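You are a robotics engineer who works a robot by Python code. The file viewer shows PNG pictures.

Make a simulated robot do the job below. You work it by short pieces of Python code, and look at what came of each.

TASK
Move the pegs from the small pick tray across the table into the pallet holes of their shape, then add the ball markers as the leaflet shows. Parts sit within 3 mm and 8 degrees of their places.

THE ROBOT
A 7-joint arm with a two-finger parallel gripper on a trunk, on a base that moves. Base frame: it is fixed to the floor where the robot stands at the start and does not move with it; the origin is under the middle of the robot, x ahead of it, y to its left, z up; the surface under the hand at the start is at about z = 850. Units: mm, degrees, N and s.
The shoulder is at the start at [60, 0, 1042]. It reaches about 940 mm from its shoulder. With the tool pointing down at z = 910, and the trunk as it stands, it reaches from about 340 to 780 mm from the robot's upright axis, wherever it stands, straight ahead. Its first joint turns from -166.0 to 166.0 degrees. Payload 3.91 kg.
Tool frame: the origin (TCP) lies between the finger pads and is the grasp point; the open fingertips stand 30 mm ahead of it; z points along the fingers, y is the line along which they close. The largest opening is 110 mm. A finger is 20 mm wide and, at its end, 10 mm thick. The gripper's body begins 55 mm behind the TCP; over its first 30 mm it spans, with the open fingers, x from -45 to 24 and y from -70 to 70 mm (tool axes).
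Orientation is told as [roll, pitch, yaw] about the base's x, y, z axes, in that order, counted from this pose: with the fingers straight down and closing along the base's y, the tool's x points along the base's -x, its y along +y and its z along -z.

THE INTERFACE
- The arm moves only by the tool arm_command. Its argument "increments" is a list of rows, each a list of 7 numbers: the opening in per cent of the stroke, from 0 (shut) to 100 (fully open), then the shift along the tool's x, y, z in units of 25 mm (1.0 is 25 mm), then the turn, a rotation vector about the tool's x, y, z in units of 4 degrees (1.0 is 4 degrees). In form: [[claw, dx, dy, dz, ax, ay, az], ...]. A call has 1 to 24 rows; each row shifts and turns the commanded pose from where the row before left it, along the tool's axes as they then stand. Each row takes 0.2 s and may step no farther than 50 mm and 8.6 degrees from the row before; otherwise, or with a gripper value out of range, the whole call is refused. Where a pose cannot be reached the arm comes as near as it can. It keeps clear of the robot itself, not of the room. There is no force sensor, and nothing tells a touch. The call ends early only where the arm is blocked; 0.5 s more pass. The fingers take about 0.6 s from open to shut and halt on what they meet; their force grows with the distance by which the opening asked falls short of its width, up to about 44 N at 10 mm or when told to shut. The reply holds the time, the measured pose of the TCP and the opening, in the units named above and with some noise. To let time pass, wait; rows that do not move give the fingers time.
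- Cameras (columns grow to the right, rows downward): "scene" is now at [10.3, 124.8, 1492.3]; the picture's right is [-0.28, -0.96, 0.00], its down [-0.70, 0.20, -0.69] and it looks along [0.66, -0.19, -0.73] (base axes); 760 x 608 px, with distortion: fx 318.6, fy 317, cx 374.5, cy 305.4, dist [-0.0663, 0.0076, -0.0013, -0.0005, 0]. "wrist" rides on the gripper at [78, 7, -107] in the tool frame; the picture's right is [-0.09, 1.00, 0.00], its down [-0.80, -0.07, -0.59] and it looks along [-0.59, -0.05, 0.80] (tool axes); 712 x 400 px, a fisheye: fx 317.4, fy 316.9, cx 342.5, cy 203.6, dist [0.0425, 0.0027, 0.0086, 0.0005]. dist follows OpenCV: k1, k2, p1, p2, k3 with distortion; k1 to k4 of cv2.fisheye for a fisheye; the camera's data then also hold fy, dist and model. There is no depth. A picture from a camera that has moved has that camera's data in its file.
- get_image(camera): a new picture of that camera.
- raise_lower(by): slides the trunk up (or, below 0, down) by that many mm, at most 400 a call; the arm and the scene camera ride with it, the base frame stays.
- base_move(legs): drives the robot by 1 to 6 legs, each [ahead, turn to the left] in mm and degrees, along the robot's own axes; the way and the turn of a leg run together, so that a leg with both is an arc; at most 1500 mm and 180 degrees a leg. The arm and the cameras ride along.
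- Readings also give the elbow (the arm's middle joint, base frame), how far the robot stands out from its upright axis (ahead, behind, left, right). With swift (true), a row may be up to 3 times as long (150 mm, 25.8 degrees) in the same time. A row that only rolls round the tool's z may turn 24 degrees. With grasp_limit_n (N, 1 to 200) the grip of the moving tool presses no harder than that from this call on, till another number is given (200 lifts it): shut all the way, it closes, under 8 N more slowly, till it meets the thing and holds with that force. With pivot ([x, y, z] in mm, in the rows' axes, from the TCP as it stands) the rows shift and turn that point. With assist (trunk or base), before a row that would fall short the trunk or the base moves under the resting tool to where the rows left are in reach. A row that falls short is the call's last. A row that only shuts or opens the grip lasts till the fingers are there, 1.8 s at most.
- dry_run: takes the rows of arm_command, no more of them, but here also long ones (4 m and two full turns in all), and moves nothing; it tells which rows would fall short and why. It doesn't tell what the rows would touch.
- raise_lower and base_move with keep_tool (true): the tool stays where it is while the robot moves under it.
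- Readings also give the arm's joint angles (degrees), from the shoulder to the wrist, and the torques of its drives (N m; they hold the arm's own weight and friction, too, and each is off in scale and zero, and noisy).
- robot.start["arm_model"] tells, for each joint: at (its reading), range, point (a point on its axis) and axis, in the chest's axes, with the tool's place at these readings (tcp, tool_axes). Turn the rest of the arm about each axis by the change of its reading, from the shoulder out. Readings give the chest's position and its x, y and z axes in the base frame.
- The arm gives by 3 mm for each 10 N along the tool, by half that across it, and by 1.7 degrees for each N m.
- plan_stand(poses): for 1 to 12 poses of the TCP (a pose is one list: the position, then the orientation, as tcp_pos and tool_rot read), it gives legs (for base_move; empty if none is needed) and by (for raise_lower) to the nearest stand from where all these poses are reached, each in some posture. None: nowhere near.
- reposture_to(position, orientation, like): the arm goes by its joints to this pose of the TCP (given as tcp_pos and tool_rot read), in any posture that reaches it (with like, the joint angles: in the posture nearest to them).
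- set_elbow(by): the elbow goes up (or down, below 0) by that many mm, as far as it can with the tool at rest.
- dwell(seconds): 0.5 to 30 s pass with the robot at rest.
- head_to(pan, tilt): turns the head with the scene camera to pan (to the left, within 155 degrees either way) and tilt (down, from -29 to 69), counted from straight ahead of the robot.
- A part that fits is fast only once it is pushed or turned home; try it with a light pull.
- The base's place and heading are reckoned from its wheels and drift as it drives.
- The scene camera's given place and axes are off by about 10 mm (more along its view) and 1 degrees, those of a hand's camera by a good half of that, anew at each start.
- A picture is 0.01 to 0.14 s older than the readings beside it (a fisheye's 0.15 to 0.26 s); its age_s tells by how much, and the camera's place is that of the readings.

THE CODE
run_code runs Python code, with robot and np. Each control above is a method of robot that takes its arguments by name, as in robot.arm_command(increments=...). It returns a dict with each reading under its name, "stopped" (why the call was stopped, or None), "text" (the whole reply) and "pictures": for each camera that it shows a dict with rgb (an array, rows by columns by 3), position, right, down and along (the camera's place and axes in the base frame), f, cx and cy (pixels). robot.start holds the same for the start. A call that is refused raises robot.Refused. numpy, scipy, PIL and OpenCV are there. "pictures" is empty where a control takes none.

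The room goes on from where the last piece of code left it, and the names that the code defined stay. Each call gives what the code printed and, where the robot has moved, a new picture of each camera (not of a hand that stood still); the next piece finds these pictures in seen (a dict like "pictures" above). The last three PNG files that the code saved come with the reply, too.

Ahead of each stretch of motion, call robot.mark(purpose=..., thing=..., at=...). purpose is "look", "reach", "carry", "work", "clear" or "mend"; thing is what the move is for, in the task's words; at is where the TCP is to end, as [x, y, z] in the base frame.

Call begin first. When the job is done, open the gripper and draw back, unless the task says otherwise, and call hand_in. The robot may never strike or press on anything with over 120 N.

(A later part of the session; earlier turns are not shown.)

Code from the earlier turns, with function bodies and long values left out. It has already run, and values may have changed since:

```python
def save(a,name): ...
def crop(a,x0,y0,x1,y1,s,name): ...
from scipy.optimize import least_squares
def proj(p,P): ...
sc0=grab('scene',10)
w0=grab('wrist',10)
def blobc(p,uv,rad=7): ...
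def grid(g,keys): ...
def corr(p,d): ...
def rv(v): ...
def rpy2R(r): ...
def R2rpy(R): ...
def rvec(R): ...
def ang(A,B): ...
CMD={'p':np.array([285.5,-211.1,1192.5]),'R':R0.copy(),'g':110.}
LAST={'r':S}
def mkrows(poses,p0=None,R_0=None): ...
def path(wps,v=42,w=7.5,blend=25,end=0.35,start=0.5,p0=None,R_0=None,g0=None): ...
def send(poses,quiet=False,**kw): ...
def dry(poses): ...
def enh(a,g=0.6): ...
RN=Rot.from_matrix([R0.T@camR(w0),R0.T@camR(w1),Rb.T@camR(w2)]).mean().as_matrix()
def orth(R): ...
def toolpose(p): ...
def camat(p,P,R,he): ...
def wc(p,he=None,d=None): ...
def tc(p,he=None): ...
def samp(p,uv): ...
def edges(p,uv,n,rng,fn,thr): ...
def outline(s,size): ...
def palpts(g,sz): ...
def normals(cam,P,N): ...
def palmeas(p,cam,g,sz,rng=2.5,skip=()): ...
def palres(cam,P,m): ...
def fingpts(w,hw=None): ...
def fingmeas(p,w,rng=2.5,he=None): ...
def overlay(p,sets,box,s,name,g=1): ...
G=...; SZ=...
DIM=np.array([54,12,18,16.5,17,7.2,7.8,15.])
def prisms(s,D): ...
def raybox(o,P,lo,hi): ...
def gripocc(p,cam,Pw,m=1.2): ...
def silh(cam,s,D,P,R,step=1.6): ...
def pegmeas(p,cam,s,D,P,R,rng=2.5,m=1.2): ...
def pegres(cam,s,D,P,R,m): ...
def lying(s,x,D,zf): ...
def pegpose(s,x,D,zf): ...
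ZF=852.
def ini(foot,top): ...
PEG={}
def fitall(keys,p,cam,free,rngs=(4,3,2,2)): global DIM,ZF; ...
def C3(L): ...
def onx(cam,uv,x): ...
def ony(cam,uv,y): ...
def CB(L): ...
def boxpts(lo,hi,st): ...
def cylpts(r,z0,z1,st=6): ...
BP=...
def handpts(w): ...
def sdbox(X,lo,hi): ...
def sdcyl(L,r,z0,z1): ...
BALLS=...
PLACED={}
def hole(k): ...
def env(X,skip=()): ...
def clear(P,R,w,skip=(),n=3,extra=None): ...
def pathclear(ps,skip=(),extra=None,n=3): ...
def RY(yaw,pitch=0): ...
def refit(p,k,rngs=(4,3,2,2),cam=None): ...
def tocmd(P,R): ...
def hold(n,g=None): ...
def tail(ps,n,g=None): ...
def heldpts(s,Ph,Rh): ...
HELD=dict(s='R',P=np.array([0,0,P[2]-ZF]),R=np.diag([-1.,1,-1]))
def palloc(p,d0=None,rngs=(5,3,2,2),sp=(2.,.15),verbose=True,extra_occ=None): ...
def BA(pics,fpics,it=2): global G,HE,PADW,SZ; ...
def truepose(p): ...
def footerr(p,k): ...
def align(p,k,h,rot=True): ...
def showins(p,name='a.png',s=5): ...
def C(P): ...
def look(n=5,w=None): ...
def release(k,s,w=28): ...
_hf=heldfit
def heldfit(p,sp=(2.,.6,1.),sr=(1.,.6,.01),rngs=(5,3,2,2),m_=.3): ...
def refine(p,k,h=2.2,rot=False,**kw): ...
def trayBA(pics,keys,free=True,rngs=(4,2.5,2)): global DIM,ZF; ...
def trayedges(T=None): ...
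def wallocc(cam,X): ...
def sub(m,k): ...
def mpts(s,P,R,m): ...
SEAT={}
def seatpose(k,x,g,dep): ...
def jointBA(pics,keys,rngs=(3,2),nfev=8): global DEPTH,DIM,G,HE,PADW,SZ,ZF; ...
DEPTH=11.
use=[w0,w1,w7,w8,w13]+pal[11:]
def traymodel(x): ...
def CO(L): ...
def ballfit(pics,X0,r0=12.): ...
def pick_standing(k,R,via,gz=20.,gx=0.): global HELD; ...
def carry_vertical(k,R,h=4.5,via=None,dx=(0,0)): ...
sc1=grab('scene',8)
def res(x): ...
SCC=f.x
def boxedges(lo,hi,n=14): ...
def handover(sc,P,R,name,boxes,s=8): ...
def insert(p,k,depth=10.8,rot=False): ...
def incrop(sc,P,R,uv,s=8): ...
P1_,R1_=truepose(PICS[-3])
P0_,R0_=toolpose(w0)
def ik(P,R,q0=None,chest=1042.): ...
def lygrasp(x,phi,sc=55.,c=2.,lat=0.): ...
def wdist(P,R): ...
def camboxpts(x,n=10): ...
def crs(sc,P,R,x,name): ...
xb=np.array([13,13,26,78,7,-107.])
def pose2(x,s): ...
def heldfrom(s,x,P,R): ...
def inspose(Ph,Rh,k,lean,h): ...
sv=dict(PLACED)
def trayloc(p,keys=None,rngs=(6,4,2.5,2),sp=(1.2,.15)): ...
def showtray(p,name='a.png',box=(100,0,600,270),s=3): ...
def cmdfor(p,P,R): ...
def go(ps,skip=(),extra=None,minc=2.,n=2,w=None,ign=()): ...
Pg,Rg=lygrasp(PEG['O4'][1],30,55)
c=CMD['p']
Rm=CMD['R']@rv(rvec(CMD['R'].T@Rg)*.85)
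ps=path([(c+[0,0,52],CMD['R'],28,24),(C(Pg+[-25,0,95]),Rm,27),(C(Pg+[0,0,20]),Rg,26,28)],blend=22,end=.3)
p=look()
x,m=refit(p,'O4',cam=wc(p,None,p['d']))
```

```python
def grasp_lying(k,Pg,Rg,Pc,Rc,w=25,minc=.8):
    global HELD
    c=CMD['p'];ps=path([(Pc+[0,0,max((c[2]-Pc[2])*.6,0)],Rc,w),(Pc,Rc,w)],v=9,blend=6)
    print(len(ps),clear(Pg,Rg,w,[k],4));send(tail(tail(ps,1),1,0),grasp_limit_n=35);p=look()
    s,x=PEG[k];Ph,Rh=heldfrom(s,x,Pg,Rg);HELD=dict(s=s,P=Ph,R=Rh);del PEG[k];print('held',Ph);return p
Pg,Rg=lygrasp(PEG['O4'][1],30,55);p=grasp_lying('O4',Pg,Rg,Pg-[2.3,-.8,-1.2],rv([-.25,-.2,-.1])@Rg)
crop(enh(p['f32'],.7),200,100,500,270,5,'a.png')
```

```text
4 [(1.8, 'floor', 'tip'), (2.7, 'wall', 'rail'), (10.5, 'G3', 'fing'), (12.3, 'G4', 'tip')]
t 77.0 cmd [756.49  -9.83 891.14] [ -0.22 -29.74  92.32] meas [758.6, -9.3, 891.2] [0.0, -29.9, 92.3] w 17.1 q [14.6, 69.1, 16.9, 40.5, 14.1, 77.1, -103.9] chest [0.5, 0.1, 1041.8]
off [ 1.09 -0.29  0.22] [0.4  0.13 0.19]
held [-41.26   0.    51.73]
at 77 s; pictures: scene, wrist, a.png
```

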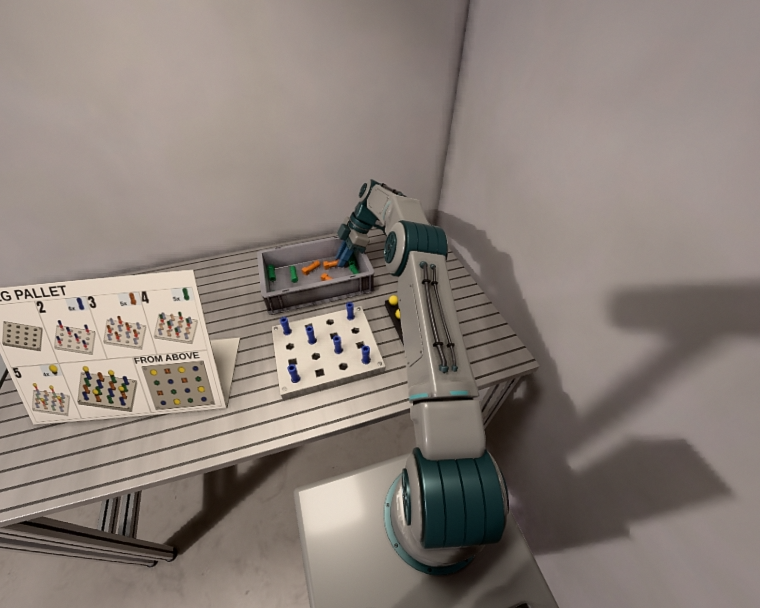

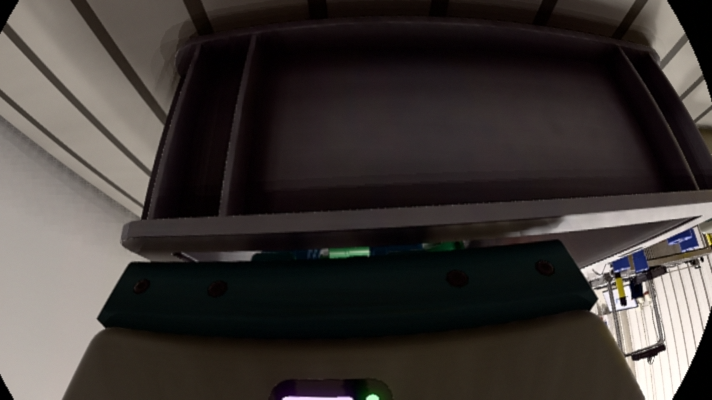

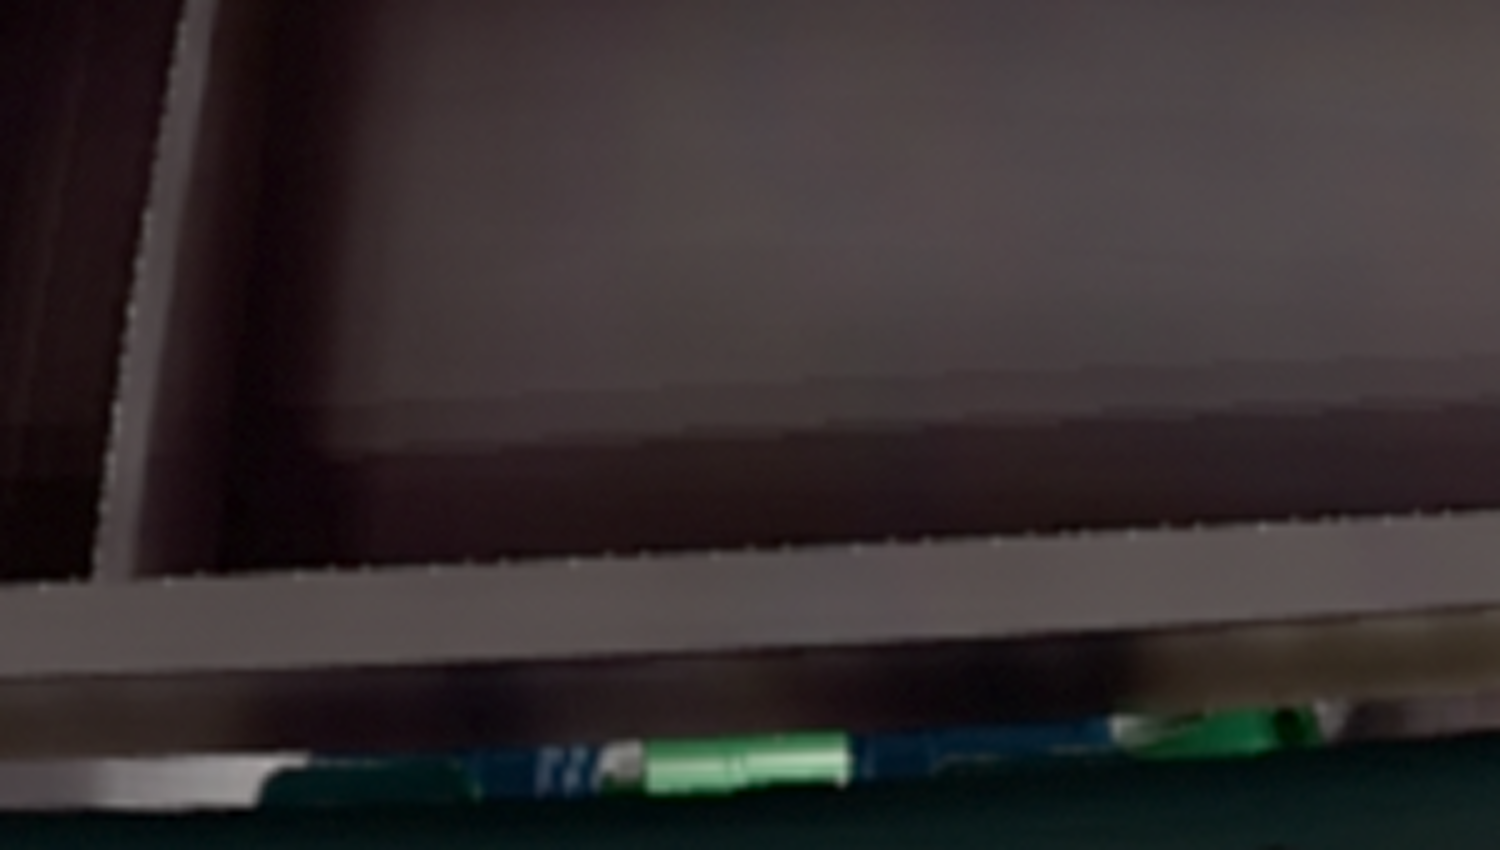

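```python
def heldcloud():
    s=HELD['s'];X=cylpts(8.8,0,DIM[0],8)
    F=boxpts([-8.8,-8.8,0],[8.8,8.8,13.5],5) if s=='S' else cylpts(10.1,0,13.5,7)
    return np.vstack([X,F])@HELD['R'].T+HELD['P']
def slerp(A,B,t): return A@rv(rvec(A.T@B)*t)
def seatobs(p,cam,rng):
    ob=[]
    for k in p.get('skip',[]):
        s=PLACED[k];x=SEAT.get(k,np.zeros(4));P,R=seatpose(k,x,G,DEPTH);R=R@rv([0,0,np.degrees(G[3])]);u=proj(cam,P+R[:,2]*25)[0]
        if not(15<u[0]<700 and -20<u[1]<280) or (P-cam['position'])@cam['along']<20: continue
        m=pegmeas(p,cam,s,DIM,P,R,rng);X=mpts(s,P,R,m);kk=X[:,2]>G[2]+2.5;m=sub(m,kk)
        if len(m['e'])>12: ob.append((k,X[kk],m))
    return ob
def palloc(p,d0=None,rngs=(5,3,2,2),sp=(1.5,.15),verbose=True):
    d=np.zeros(6) if d0 is None else d0.copy();P,N=palpts(G,SZ)
    for rng in rngs:
        cam=wc(p,None,d);m=palmeas(p,cam,G,SZ,rng,skip=p['skip']);m=sub(m,~gripocc(p,cam,P[m['i']],1.5));ob=seatobs(p,cam,rng+.5)
        def res(x):
            c=wc(p,None,x[:6]);r=[(palres(c,P,m)+x[6])/.45]
            for j,(k,X,mm) in enumerate(ob):
                y=x[8+4*j:12+4*j];Y=X+np.r_[y[:2],0]+np.outer(X[:,2]-G[2]+5,np.r_[np.radians(y[2:]),0]);r.append((((proj(c,Y)-mm['e'])*mm['n']).sum(1)+x[7])/.6)
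            r=np.concatenate(r);return np.r_[np.sign(r)*np.sqrt(np.log1p(r*r)),x[:3]/sp[0],x[3:6]/sp[1],(x[6]+.17)/.15,(x[7]+.15)/.2,x[8:]/np.tile([.25,.25,.8,.8],len(ob))]
        f=least_squares(res,np.r_[d,-.17,-.15,np.zeros(4*len(ob))]);d=f.x[:6]
    p['d']=d;p['pm']=m;Pt,Rt=truepose(p)
    if verbose: print('palloc',d,'n',len(m['i']),[(k,len(mm['e']),f.x[10+4*j:12+4*j].round(1).tolist()) for j,(k,X,mm) in enumerate(ob)],'sd',np.sqrt(np.diag(np.linalg.inv(f.jac.T@f.jac)))[:3],'true-cmd',Pt-p['cp'])
    return d
def heldfit2(p,rngs=(5,3,2,2)): return _hf(p,(.6,1.2,1.2),(1.5,1.,1.5),rngs,.3)
def showins(p,name='a.png',s=5):
    u=proj(tc(p),HELD['P'])[0];cam=wc(p,None,p.get('d'));sets=[(silh(tc(p),HELD['s'],DIM,HELD['P'],HELD['R'])[4],(255,255,255)),(proj(cam,palpts(G,SZ)[0]),(255,0,0))]
    for k in p['skip']:
        P,R=seatpose(k,SEAT.get(k,np.zeros(4)),G,DEPTH)
        if (P-cam['position'])@cam['along']>30: sets.append((silh(cam,PLACED[k],DIM,P,R@rv([0,0,np.degrees(G[3])]))[4],(0,255,255)))
    overlay(p,sets,(u[0]-140,max(u[1]-120,0),u[0]+150,u[1]+70),s,name,.8)
OFF0=np.array([.6,-.3,0.])
Pi,Ri=inspose(HELD['P'],HELD['R'],(2,3),90,6);print(Pi,R2rpy(Ri),ik(Pi,Ri))
c=CMD['p'];Rc=CMD['R']
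ps=path([(c+[-6,12,70],slerp(Rc,Ri,.08),0,30),(np.array([640,35,1005.]),slerp(Rc,Ri,.5),0),(C(Pi+[18,0,70]),slerp(Rc,Ri,.97),0),(C(Pi+[0,0,38]),Ri,0,28),(C(Pi),Ri,0,22)],blend=22,end=.3)
print(len(ps),pathclear([(a,b,17) for a,b,c in ps],extra=heldcloud(),n=7));dry(ps)
```

```text
[439.62  45.81 936.08] [ 0.   60.   90.89] (array([-29.63,  34.5 ,   1.23, 118.67, -51.4 ,  75.88, -23.49]), np.float64(0.00021740122699756456))
18 [(6.0, 'pallet', 'held', 17), (9.6, 'O5', 'held', 0), (11.8, 'wall', 'held', 7), (13.5, 'floor', 'held', 0), (13.8, 'leaflet', 'wrist', 15), (18.6, '(3, 3)', 'tip', 17), (18.9, '(2, 2)', 'fing', 17)]
every row is in reach
at 77 s; pictures: scene, wrist
```

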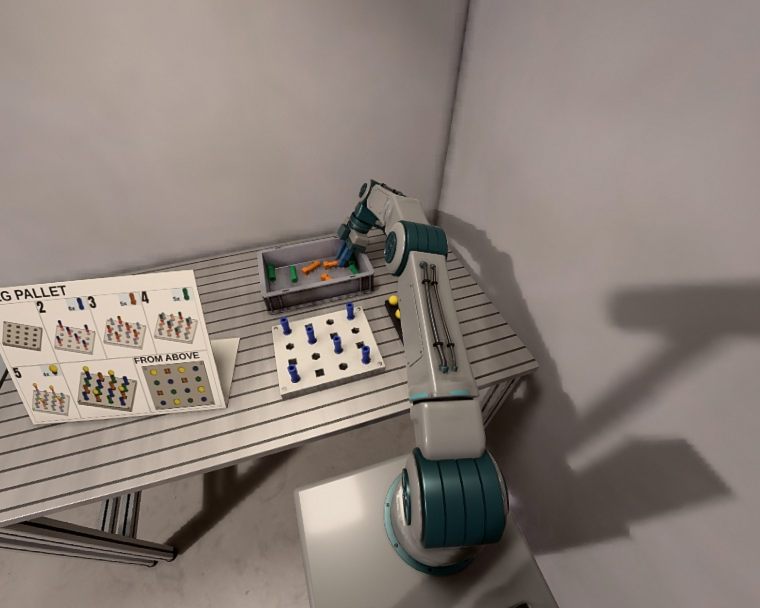

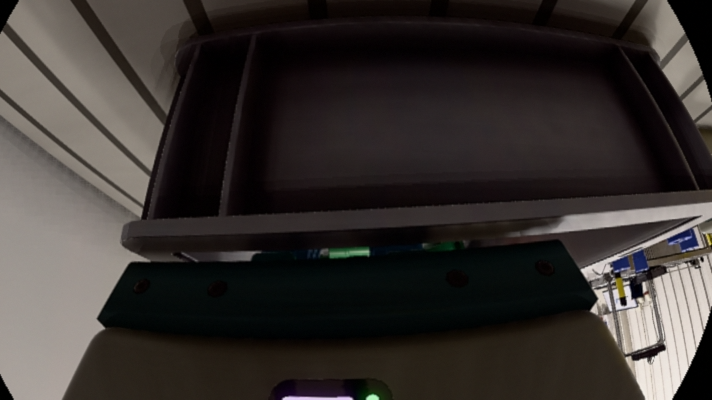

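```python
robot.mark(purpose='carry',thing='orange square peg to its hole',at=(Pi-[0,0,16]).tolist())
send(tail(ps,2));p=look();palloc(p);heldfit2(p);footerr(p,(2,3));showins(p)
```

```text
t 81.1 cmd [439.02  46.11 936.08] [ 0.   60.   90.89] meas [438.6, 46.4, 933.8] [0.2, 59.9, 91.0] w 17.0 q [-43.2, 35.5, -15.1, 118.6, -45.2, 69.6, -29.4] chest [0.3, 0.2, 1042.3]
off [-0.56  0.23 -1.63] [ 0.1   0.06 -0.06]
palloc [ 2.07  1.24 -0.47  0.02 -0.03  0.08] n 1 [((0, 3), 53, [-0.2, -0.1]), ((3, 3), 41, [0.4, 0.1])] sd [0.33 0.37 0.55] true-cmd [ 1.51  1.47 -2.1 ]
held dx [ 0.04  0.35 -0.25 -1.09  0.33  0.48  0.35] foot [-41.18   0.24  52.34] n 36 of 64 res 0.12
foot - hole [0.66 1.32 3.62] tilt [-0.98  0.34] yaw 0.5
at 81 s; pictures: scene, wrist, a.png
```

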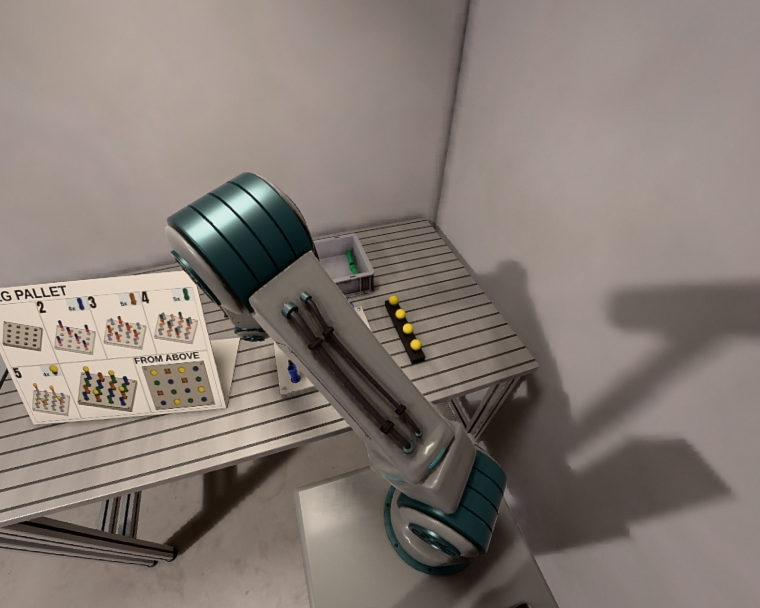

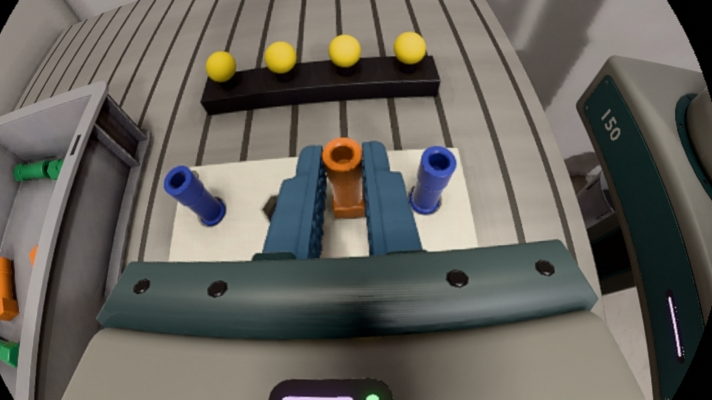

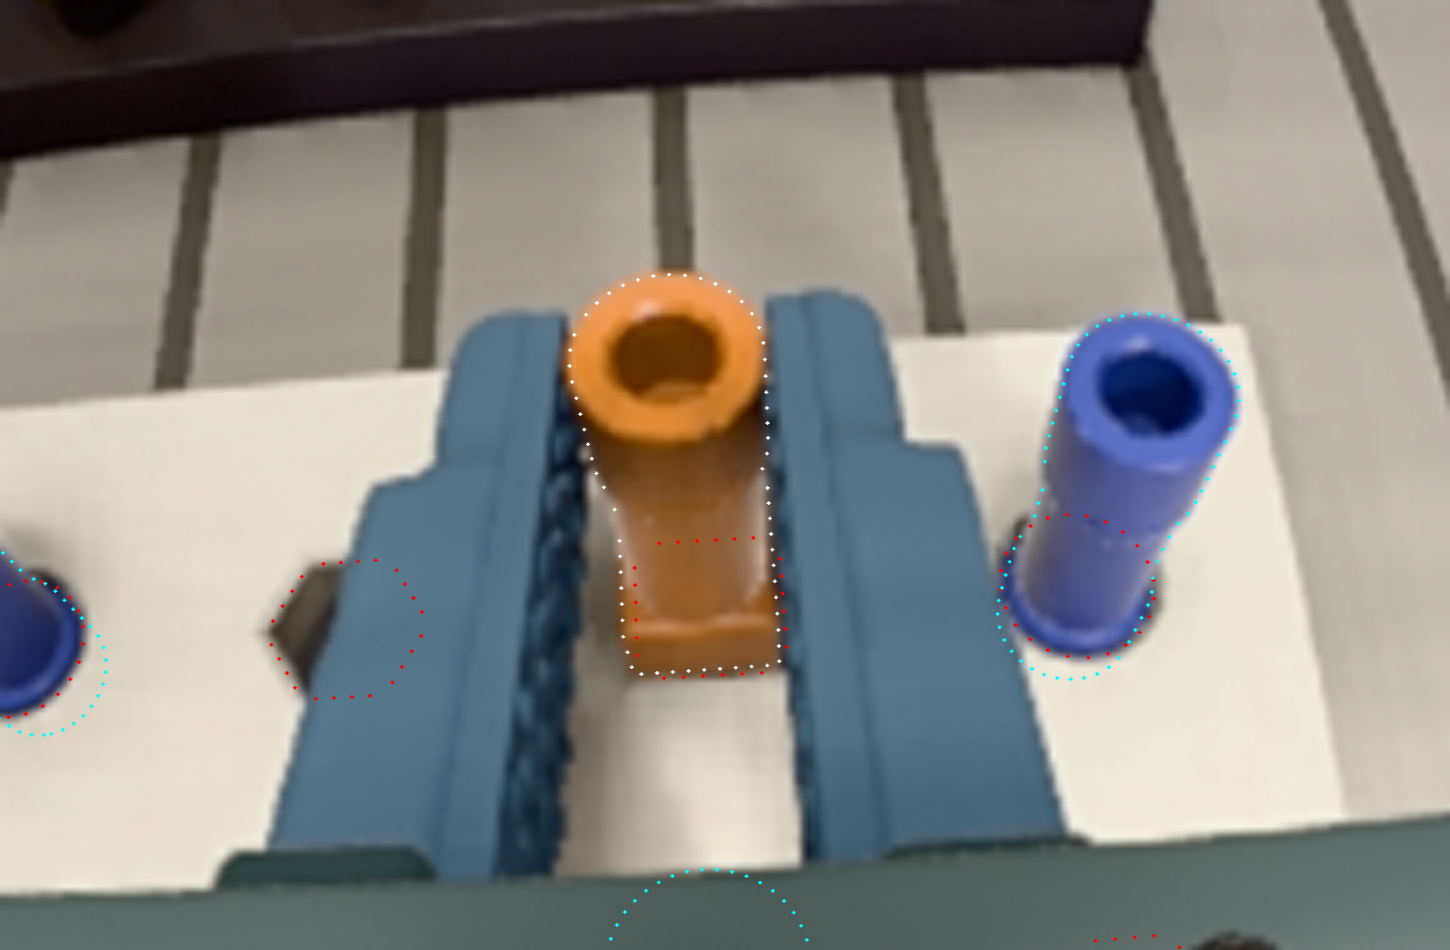

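```python
OUT=np.array([99.,99,117,117])
def outpts(o=None):
    o=OUT if o is None else o;P=[];N=[];I=[]
    for j,(n,a,t,lo,hi) in enumerate([([1,0],o[0],[0,1],-112,112),([-1,0],o[1],[0,1],-112,112),([0,1],o[2],[1,0],-94,94),([0,-1],o[3],[1,0],-94,94)]):
        for u in np.linspace(lo,hi,36): P.append(np.r_[np.array(n)*a+np.array(t)*u,0]);N.append(np.r_[n,0]);I.append(j)
    Rz=rv([0,0,np.degrees(G[3])]);return np.array(P)@Rz.T+G[:3],np.array(N,float)@Rz.T,np.array(I)
def outmeas(p,cam,rng=2.5):
    P,N,I=outpts();uv,n=normals(cam,P,N);e,ok=edges(p,uv,n,rng,lambda c:-c.mean(-1),10)
    def neutral(c): return (c[:,2]<c[:,0]+6)&(c[:,1]<c[:,0]+10)&(c[:,0]<c[:,2]*1.55+14)
    ok&=neutral(samp(p,e-2.5*n))&neutral(samp(p,e+2.5*n))&(samp(p,e-2.5*n).mean(1)>120)&~gripocc(p,cam,P,2.5)&((P-cam['position'])@cam['along']>20)
    return dict(i=np.where(ok)[0],e=e[ok],n=n[ok])
palp=[q for q in use if q is not w0]
for rng in(8,3,2):
    ob=[(wc(q,None,q['d']),outmeas(q,wc(q,None,q['d']),rng)) for q in palp]
    f=least_squares(lambda o:np.concatenate([palres(c,outpts(o)[0],m) for c,m in ob])/.4,OUT,loss='cauchy');OUT=f.x
print(OUT,np.median(abs(f.fun))*.4)
P_,N_,I_=outpts()
for c,m in ob:
    r=palres(c,P_,m);print(c['position'].round(0),[(j,int((I_[m['i']]==j).sum()),float(np.median(r[I_[m['i']]==j]).round(2))) for j in range(4) if (I_[m['i']]==j).sum()>3])
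```

```text
[ 98.34  97.72 118.81 118.21] 0.2288296879083035
[ 378.  102. 1088.] [(0, 33, -0.17), (1, 4, -0.35), (2, 13, 0.26), (3, 23, -0.22)]
[ 463.   28. 1046.] [(0, 25, 0.12), (2, 19, -0.15), (3, 16, 0.47)]
[ 460.   30. 1040.] [(0, 24, 0.06), (2, 19, -0.1), (3, 15, 0.39)]
[ 460.   30. 1030.] [(0, 24, -0.04), (2, 20, -0.22), (3, 16, 0.28)]
[ 475.  138. 1045.] [(0, 19, 0.04), (2, 6, 0.61)]
[ 476.  139. 1026.] [(0, 21, 0.16), (2, 8, 0.72)]
[ 455.   64. 1044.] [(0, 21, 0.05), (1, 6, -0.77), (2, 4, 0.02)]
[ 450.   65. 1026.] [(0, 21, -0.21), (1, 4, -1.08), (2, 4, -0.27)]
[ 367.   62. 1045.] [(1, 21, -0.55), (2, 21, 0.03), (3, 34, -0.02)]
[ 368.   63. 1026.] [(1, 20, -0.58), (2, 19, -0.14), (3, 31, 0.07)]
[ 320.  192. 1042.] [(1, 36, 0.13), (2, 4, 2.09), (3, 22, -0.52)]
[ 320.  189. 1041.] [(1, 36, 0.13), (3, 22, -0.56)]
[ 320.  188. 1028.] [(1, 36, 0.12), (2, 7, 1.54), (3, 20, -0.72)]
[ 321.  188. 1025.] [(1, 36, 0.26), (3, 19, -0.57)]
at 81 s; pictures: none, as the robot has not moved
```

```python
RB=12.42;RACK=set(BALLS)
def ringpts(cam,X,r=None,n=36):
    r=RB if r is None else r;z=X-cam['position'];D=np.linalg.norm(z);z=z/D;a=np.cross(z,[.3,.5,.81]);a/=np.linalg.norm(a);b=np.cross(z,a);t=np.arange(n)*2*np.pi/n
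    return X+(np.outer(np.cos(t),a)+np.outer(np.sin(t),b))*r/np.sqrt(1-(r/D)**2)
YF=lambda c:c[...,2]-(c[...,0]+c[...,1])/2
def ballmeas(p,cam,X,rng,m_=1.2):
    W=ringpts(cam,X);uv=proj(cam,W);n=uv-uv.mean(0);n/=np.linalg.norm(n,axis=1)[:,None];e,ok=edges(p,uv,n,rng,YF,7)
    ok&=(YF(samp(p,e-2*n))<-35)&(YF(samp(p,e+2.5*n))>YF(samp(p,e-2*n))*.5)&~gripocc(p,cam,W,m_)&((X-cam['position'])@cam['along']>20);return W[ok],dict(e=e[ok],n=n[ok],ok=ok,all=uv)
def palloc(p,d0=None,rngs=(5,3,2,2),sp=(1.5,.15),verbose=True):
    d=np.zeros(6) if d0 is None else d0.copy();P,N=palpts(G,SZ);PO,_,IO=outpts()
    for rng in rngs:
        cam=wc(p,None,d);m=palmeas(p,cam,G,SZ,rng,skip=p['skip']);m=sub(m,~gripocc(p,cam,P[m['i']],1.5));ob=seatobs(p,cam,rng+.5);mo=outmeas(p,cam,rng)
        bs=[b for b in(ballmeas(p,cam,BALLS[i],rng) for i in sorted(RACK)) if len(b[0])>14];n0=12+4*len(ob)
        def res(x):
            c=wc(p,None,x[:6]);r=[(palres(c,P,m)+x[6])/.45,(palres(c,PO,mo)+x[8:12][IO[mo['i']]])/.7]
            for j,(k,X,mm) in enumerate(ob):
                y=x[12+4*j:16+4*j];Y=X+np.r_[y[:2],0]+np.outer(X[:,2]-G[2]+5,np.r_[np.radians(y[2:]),0]);r.append((((proj(c,Y)-mm['e'])*mm['n']).sum(1)+x[7])/.6)
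            for j,(X,mm) in enumerate(bs): r.append(((proj(c,X+x[n0+3*j:n0+3*j+3])-mm['e'])*mm['n']).sum(1)/.6)
            r=np.concatenate(r);return np.r_[np.sign(r)*np.sqrt(np.log1p(r*r)),x[:3]/sp[0],x[3:6]/sp[1],(x[6]+.17)/.15,(x[7]+.15)/.2,x[8:12]/.4,x[12:n0]/np.tile([.25,.25,.8,.8],len(ob)),x[n0:]/.5]
        f=least_squares(res,np.r_[d,-.17,-.15,np.zeros(4+4*len(ob)+3*len(bs))]);d=f.x[:6]
    p['d']=d;p['pm']=m;Pt,Rt=truepose(p)
    if verbose: print('palloc',d,'n',len(m['i']),len(mo['i']),'balls',len(bs),[(k,len(mm['e']),f.x[14+4*j:16+4*j].round(1).tolist()) for j,(k,X,mm) in enumerate(ob)],'sd',np.sqrt(np.diag(np.linalg.inv(f.jac.T@f.jac)))[:3],'true-cmd',Pt-p['cp'])
    return d
palloc(p,p['d']);footerr(p,(2,3))
c=wc(p,None,p['d']);overlay(p,[(proj(c,palpts(G,SZ)[0]),(255,0,0)),(proj(c,outpts()[0]),(0,160,0))]+[(proj(c,ringpts(c,b)),(0,0,255)) for b in BALLS.values()],(150,20,490,270),4.5,'a.png')
```

```text
palloc [ 2.19  1.26 -0.66 -0.   -0.05  0.11] n 1 34 balls 4 [((0, 3), 53, [-0.2, -0.1]), ((3, 3), 40, [0.5, 0.3])] sd [0.28 0.29 0.32] true-cmd [ 1.63  1.5  -2.29]
foot - hole [0.81 1.33 3.44] tilt [-1.    0.32] yaw 0.52
at 81 s; pictures: a.png
```

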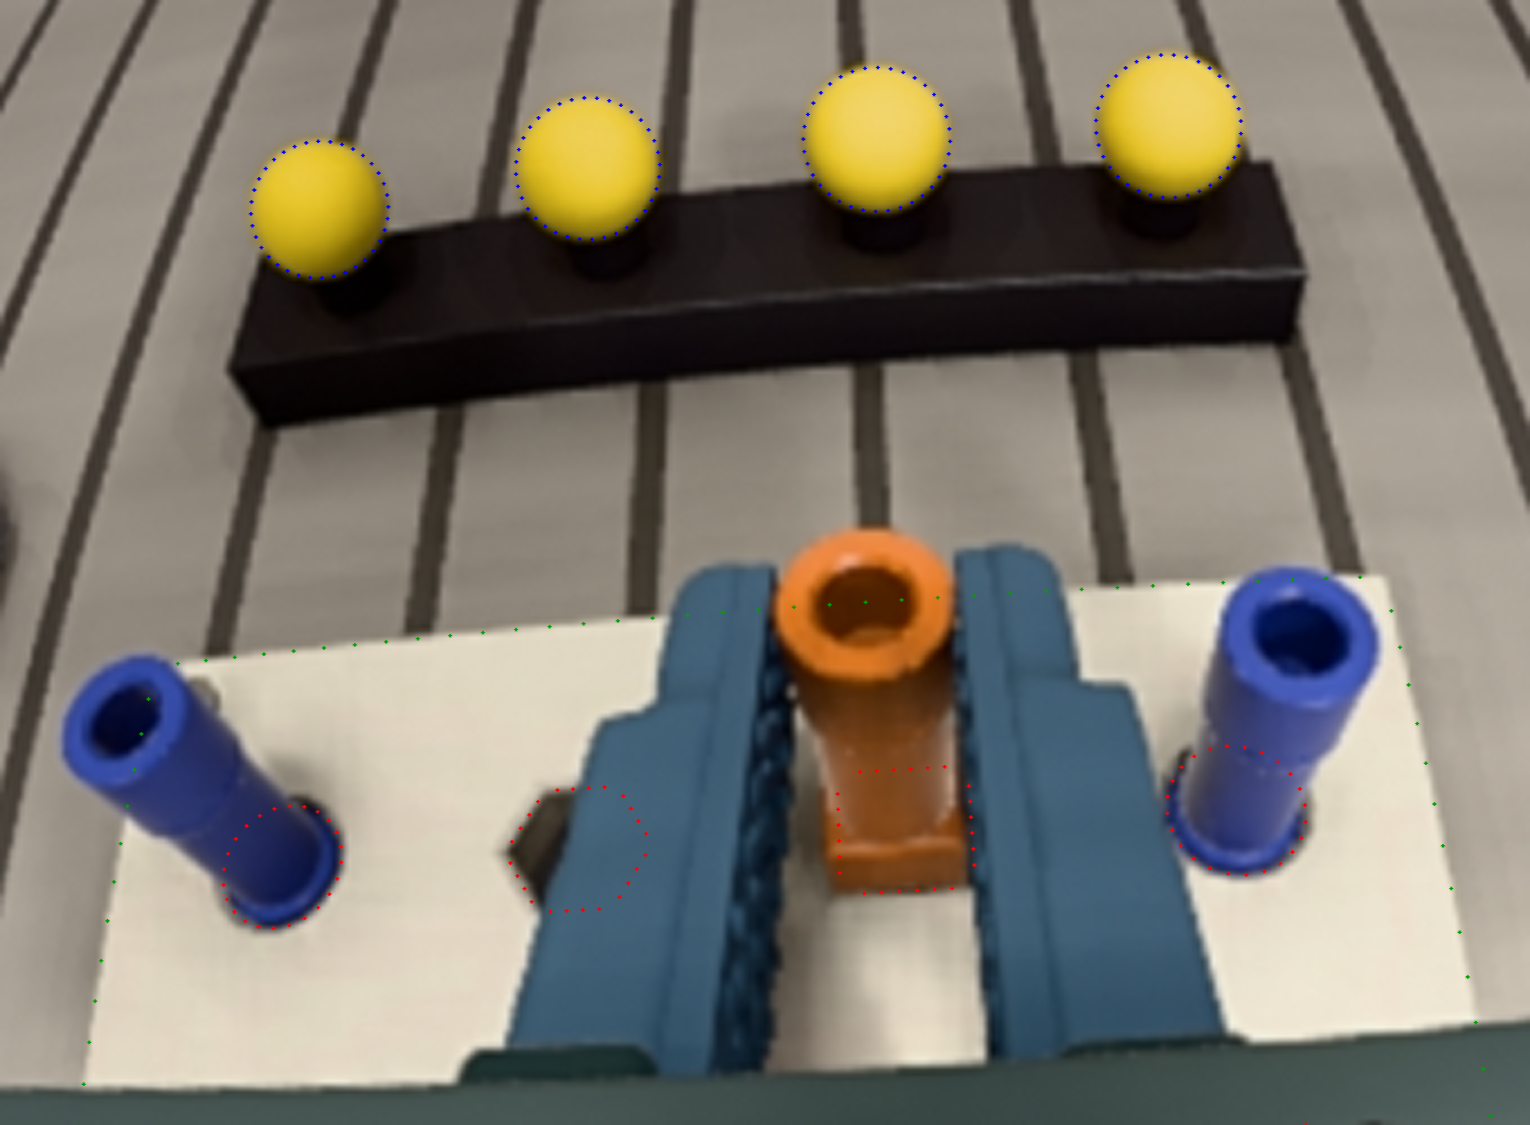

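```python
def refine2(p,k,h=2.2):
    P1,R1=align(p,k,h,True);send(tail([(P1,R1,0)],2));q=look();palloc(q,p['d'],rngs=(3,2,2));heldfit2(q,(2,2));e,r=footerr(q,k);showins(q);return q,e
def insert(p,k,depth=10.3,rot=False):
    e,_=footerr(p,k);h=min(2.5,e[2]);P1,R1=align(p,k,h,rot);tot=h+depth
    zs=[0,3.0,(3.0+tot)/2+.8,tot]
    r=send(tail([(P1-[0,0,z],R1,0) for z in zs],2));q=look();palloc(q,p['d'],sp=(2,.15));e,_=footerr(q,k);showins(q);print(r['joint torques']);return q,e
p,e=refine2(p,(2,3));print(LAST['r']['joint torques']);assert np.hypot(*e[:2])<1.2
q,e=insert(p,(2,3),9.5)
```

```text
foot - hole [0.81 1.33 3.44] tilt [-1.    0.32] yaw 0.52
t 82.0 cmd [438.08  43.7  935.27] [-0.64 59.   89.82] meas [437.9, 42.9, 934.3] [-0.4, 58.8, 90.1] w 17.0 q [-42.7, 35.0, -15.1, 119.0, -44.9, 68.8, -29.3] chest [0.4, 0.2, 1042.3]
off [ 0.64 -1.25 -1.59] [ 0.08  0.22 -0.05]
palloc [ 1.95  3.06 -0.48  0.03 -0.1   0.06] n 1 35 balls 4 [((0, 3), 53, [-0.2, -0.0]), ((3, 3), 38, [0.7, 0.3])] sd [0.28 0.28 0.32] true-cmd [ 2.58  1.82 -2.06]
held dx [ 0.06  0.39 -0.19 -1.02  0.22  0.87  0.33] foot [-41.19   0.12  52.23] n 39 of 64 res 0.13
foot - hole [0.95 0.43 2.47] tilt [ 0.09 -0.01] yaw 0.36
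[0.22, -17.16, -1.93, -4.4, -0.52, 0.89, -0.05]
foot - hole [0.95 0.43 2.47] tilt [ 0.09 -0.01] yaw 0.36
foot - hole [0.95 0.43 2.47] tilt [ 0.09 -0.01] yaw 0.36
t 83.3 cmd [437.13  43.27 923.3 ] [-0.64 59.   89.82] meas [438.1, 44.6, 923.3] [-0.3, 58.9, 90.1] w 17.0 q [-42.6, 36.4, -14.9, 119.1, -45.0, 67.6, -28.2] chest [0.4, 0.3, 1042.2]
off [ 1.78  0.46 -0.31] [0.2 0.1 0. ]
palloc [ 0.57  1.11 -0.74 -0.02 -0.07  0.07] n 9 35 balls 4 [((0, 3), 54, [-0.2, -0.0]), ((3, 3), 42, [0.6, 0.3])] sd [0.22 0.21 0.29] true-cmd [ 2.35  1.57 -1.05]
foot - hole [-0.13 -0.17 -8.52] tilt [ 0.16 -0.08] yaw 0.42
[0.08, -16.65, -1.73, -4.46, -0.36, 1.03, -0.1]
at 83 s; pictures: scene, wrist, a.png
```

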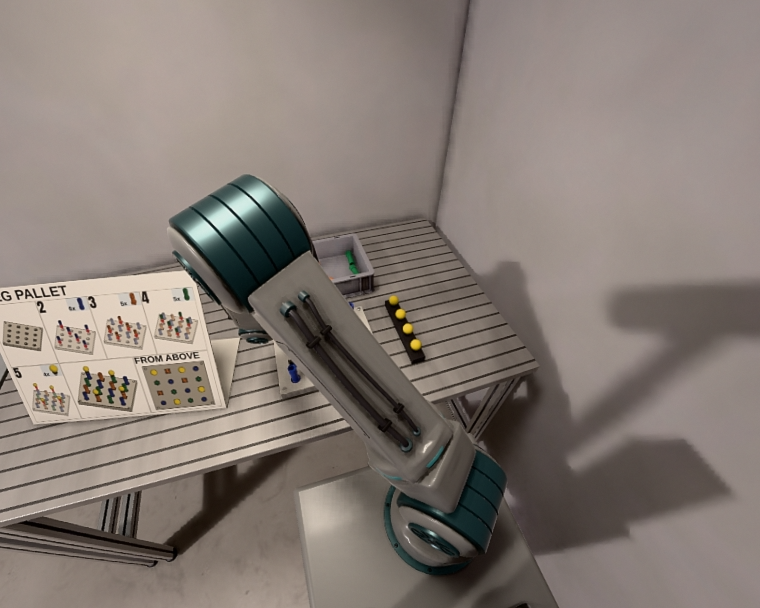

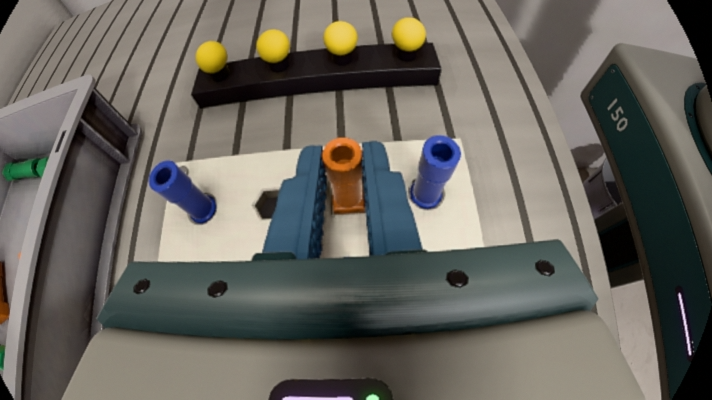

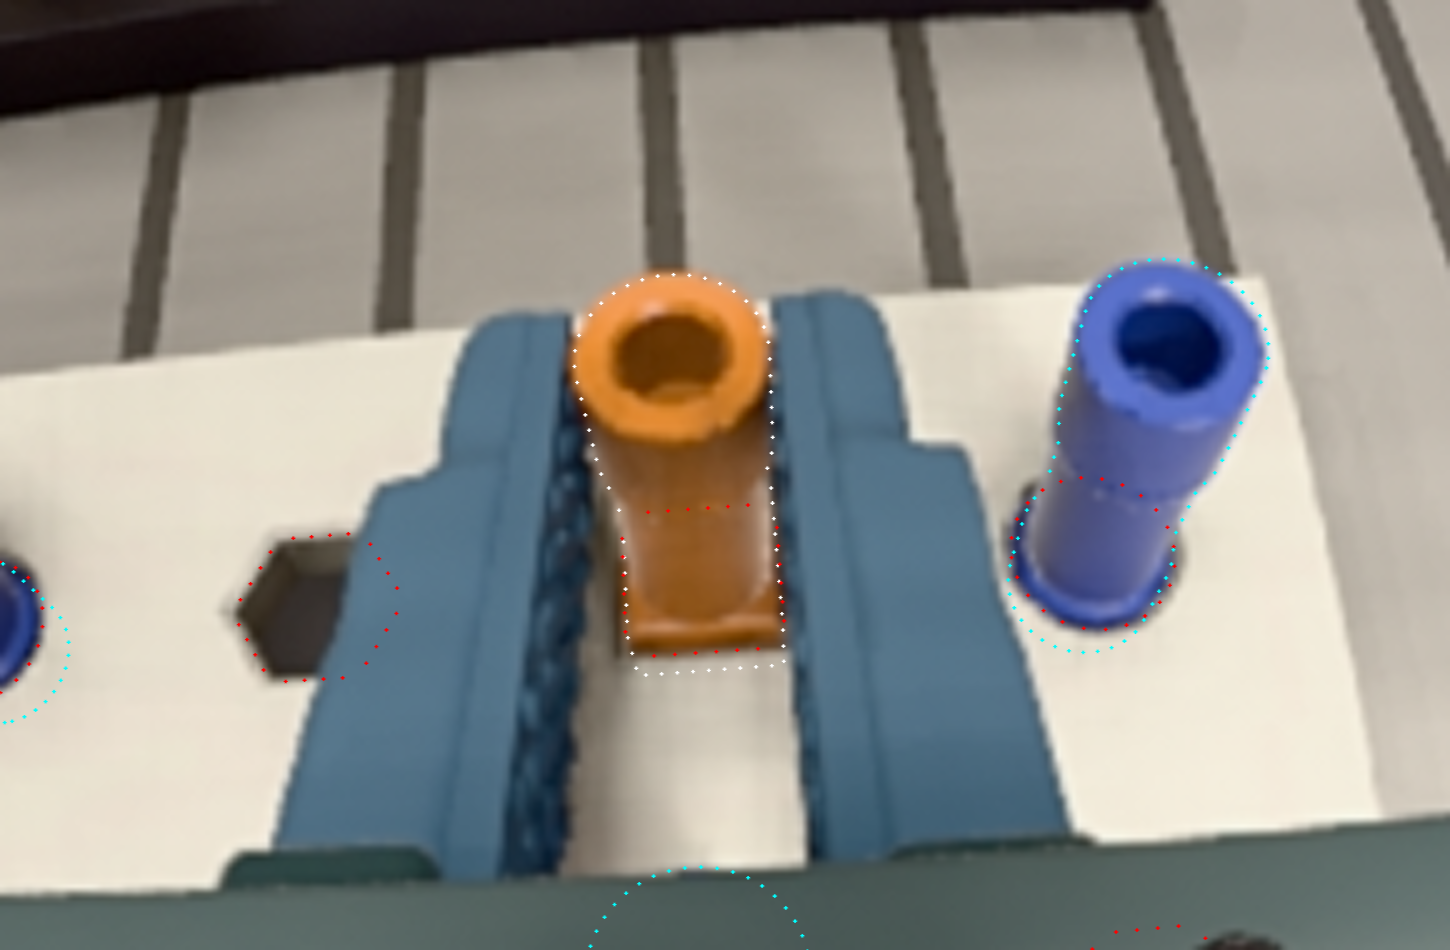

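```python
for phi in(16,18,19,20):
  for w in(23,25):
    Pg,Rg=lygrasp(PEG['O3'][1],phi,54);Ph,Rh=heldfrom('S',PEG['O3'][1],Pg,Rg);PLACED[(2,3)]='S';Pi,Ri=inspose(Ph,Rh,(1,2),-90,-10)
    print(phi,w,clear(Pg,Rg,w,['O3'],3),clear(Pi,Ri,26,[],3),ik(Pi,Ri,[20,30,0,110,50,80,0])[0])
del PLACED[(2,3)]
Pg,Rg=lygrasp(PEG['O3'][1],18,54);OFF0=np.array([1.,-.5,-.6])
c=CMD['p'];Rc=CMD['R'];PLACED[(2,3)]='S';g0=CMD['g'];CMD['g']=27
ps=path([(c+[0,0,42],Rc,27,22),(np.array([520,45,985.]),slerp(Rc,Rg,.4),27),(C(Pg+[4,4,78]),slerp(Rc,Rg,.96),26),(C(Pg+[3,3,27]),Rg,25,26)],blend=22,end=.3)
print(len(ps),pathclear(ps,n=6));dry(ps);CMD['g']=g0;del PLACED[(2,3)]
```

```text
16 23 [(1.9, 'floor', 'tip'), (3.6, 'wall', 'carr'), (9.8, 'O2', 'tip')] [(2.0, 'ball2', 'flange'), (10.2, '(0, 3)', 'fing'), (10.2, '(2, 3)', 'fing')] [ 19.19  45.16   0.53 114.6   66.03  81.26  19.37]
16 25 [(1.9, 'floor', 'tip'), (3.6, 'wall', 'carr'), (9.8, 'O2', 'tip')] [(2.0, 'ball2', 'flange'), (10.2, '(0, 3)', 'fing'), (10.2, '(2, 3)', 'fing')] [ 19.19  45.16   0.53 114.6   66.03  81.26  19.37]
18 23 [(1.9, 'floor', 'tip'), (2.7, 'wall', 'carr'), (9.3, 'O2', 'tip')] [(7.7, 'ball2', 'flange'), (10.2, '(0, 3)', 'fing'), (10.2, '(2, 3)', 'fing')] [ 18.78  44.01   0.33 114.98  65.54  79.72  20.17]
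18 25 [(1.9, 'floor', 'tip'), (2.7, 'wall', 'carr'), (9.4, 'O2', 'tip')] [(7.7, 'ball2', 'flange'), (10.2, '(0, 3)', 'fing'), (10.2, '(2, 3)', 'fing')] [ 18.78  44.01   0.33 114.98  65.54  79.72  20.17]
19 23 [(1.9, 'floor', 'tip'), (2.3, 'wall', 'carr'), (9.1, 'O2', 'tip')] [(10.2, '(0, 3)', 'fing'), (10.2, '(2, 3)', 'fing'), (10.5, 'ball2', 'flange')] [ 18.57  43.45   0.24 115.16  65.28  78.95  20.58]
19 25 [(1.9, 'floor', 'tip'), (2.3, 'wall', 'carr'), (9.1, 'O2', 'tip')] [(10.2, '(0, 3)', 'fing'), (10.2, '(2, 3)', 'fing'), (10.5, 'ball2', 'flange')] [ 18.57  43.45   0.24 115.16  65.28  78.95  20.58]
20 23 [(1.8, 'wall', 'carr'), (1.9, 'floor', 'tip'), (8.8, 'O2', 'tip')] [(10.2, '(0, 3)', 'fing'), (10.2, '(2, 3)', 'fing'), (13.3, 'ball2', 'flange')] [ 18.35  42.88   0.15 115.35  65.02  78.18  21.01]
20 25 [(1.8, 'wall', 'carr'), (1.9, 'floor', 'tip'), (8.9, 'O2', 'tip')] [(10.2, '(0, 3)', 'fing'), (10.2, '(2, 3)', 'fing'), (13.3, 'ball2', 'flange')] [ 18.35  42.88   0.15 115.35  65.02  78.18  21.01]
17 [(2.1, '(2, 3)', 'tip', 0), (11.5, 'wall', 'fing', 16), (11.6, '(3, 3)', 'tip', 0), (14.9, 'O3', 'tip', 16), (18.6, 'leaflet', 'wrist', 0), (18.9, 'O1', 'tip', 16)]
every row is in reach
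at 83 s; pictures: scene, wrist
```

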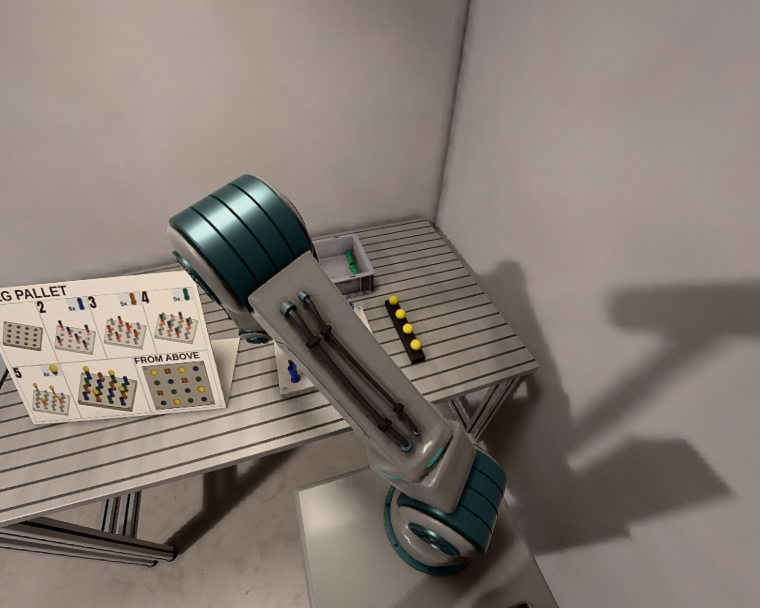

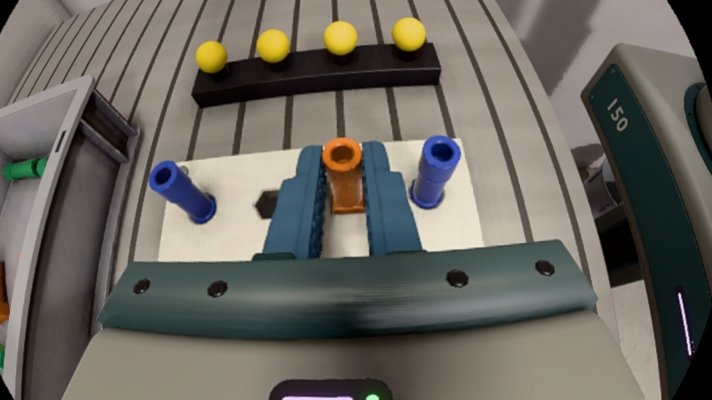

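```python
release((2,3),'S',27)
Pg,Rg=lygrasp(PEG['O3'][1],19,54);robot.mark(purpose='reach',thing='orange square peg',at=Pg.tolist())
c=CMD['p'];Rc=CMD['R']
ps=path([(c+[0,0,42],Rc,27,22),(np.array([520,45,985.]),slerp(Rc,Rg,.4),27),(C(Pg+[4,4,78]),slerp(Rc,Rg,.96),26),(C(Pg+[3,3,27]),Rg,25,26)],blend=22,end=.3)
go(ps);p=look();trayloc(p);x,m=refit(p,'O3',cam=wc(p,None,p['d']));showtray(p)
```

```text
17 [(2.1, '(2, 3)', 'tip', 0), (10.9, 'wall', 'fing', 16), (11.6, '(3, 3)', 'tip', 0), (14.9, 'O3', 'tip', 16), (18.6, 'leaflet', 'wrist', 0)]
t 87.8 cmd [671.02  30.71 918.23] [  0.   -19.    42.06] meas [671.4, 30.8, 917.3] [0.3, -19.2, 42.1] w 25.7 q [4.2, 39.6, 4.0, 91.1, 18.0, 36.8, -57.0] chest [0.3, 0.0, 1042.3]
off [ 0.87 -1.09 -0.82] [ 0.28 -0.03  0.13]
trayloc [-0.28  0.7  -0.33 -0.3  -0.09  0.06] [('O3', 57), ('O5', 67), ('G1', 19), ('G3', 38), ('G4', 63)] sd [0.25 0.19 0.26] true-cmd [ 0.6  -0.39 -1.15] [-0.02 -0.12  0.19]
O3 [709.41  63.51] [-137.93] shift [-0.15 -0.28] [0.01] n 69 of 79 res 0.17 bias 0.03
at 88 s; pictures: scene, wrist, a.png
```

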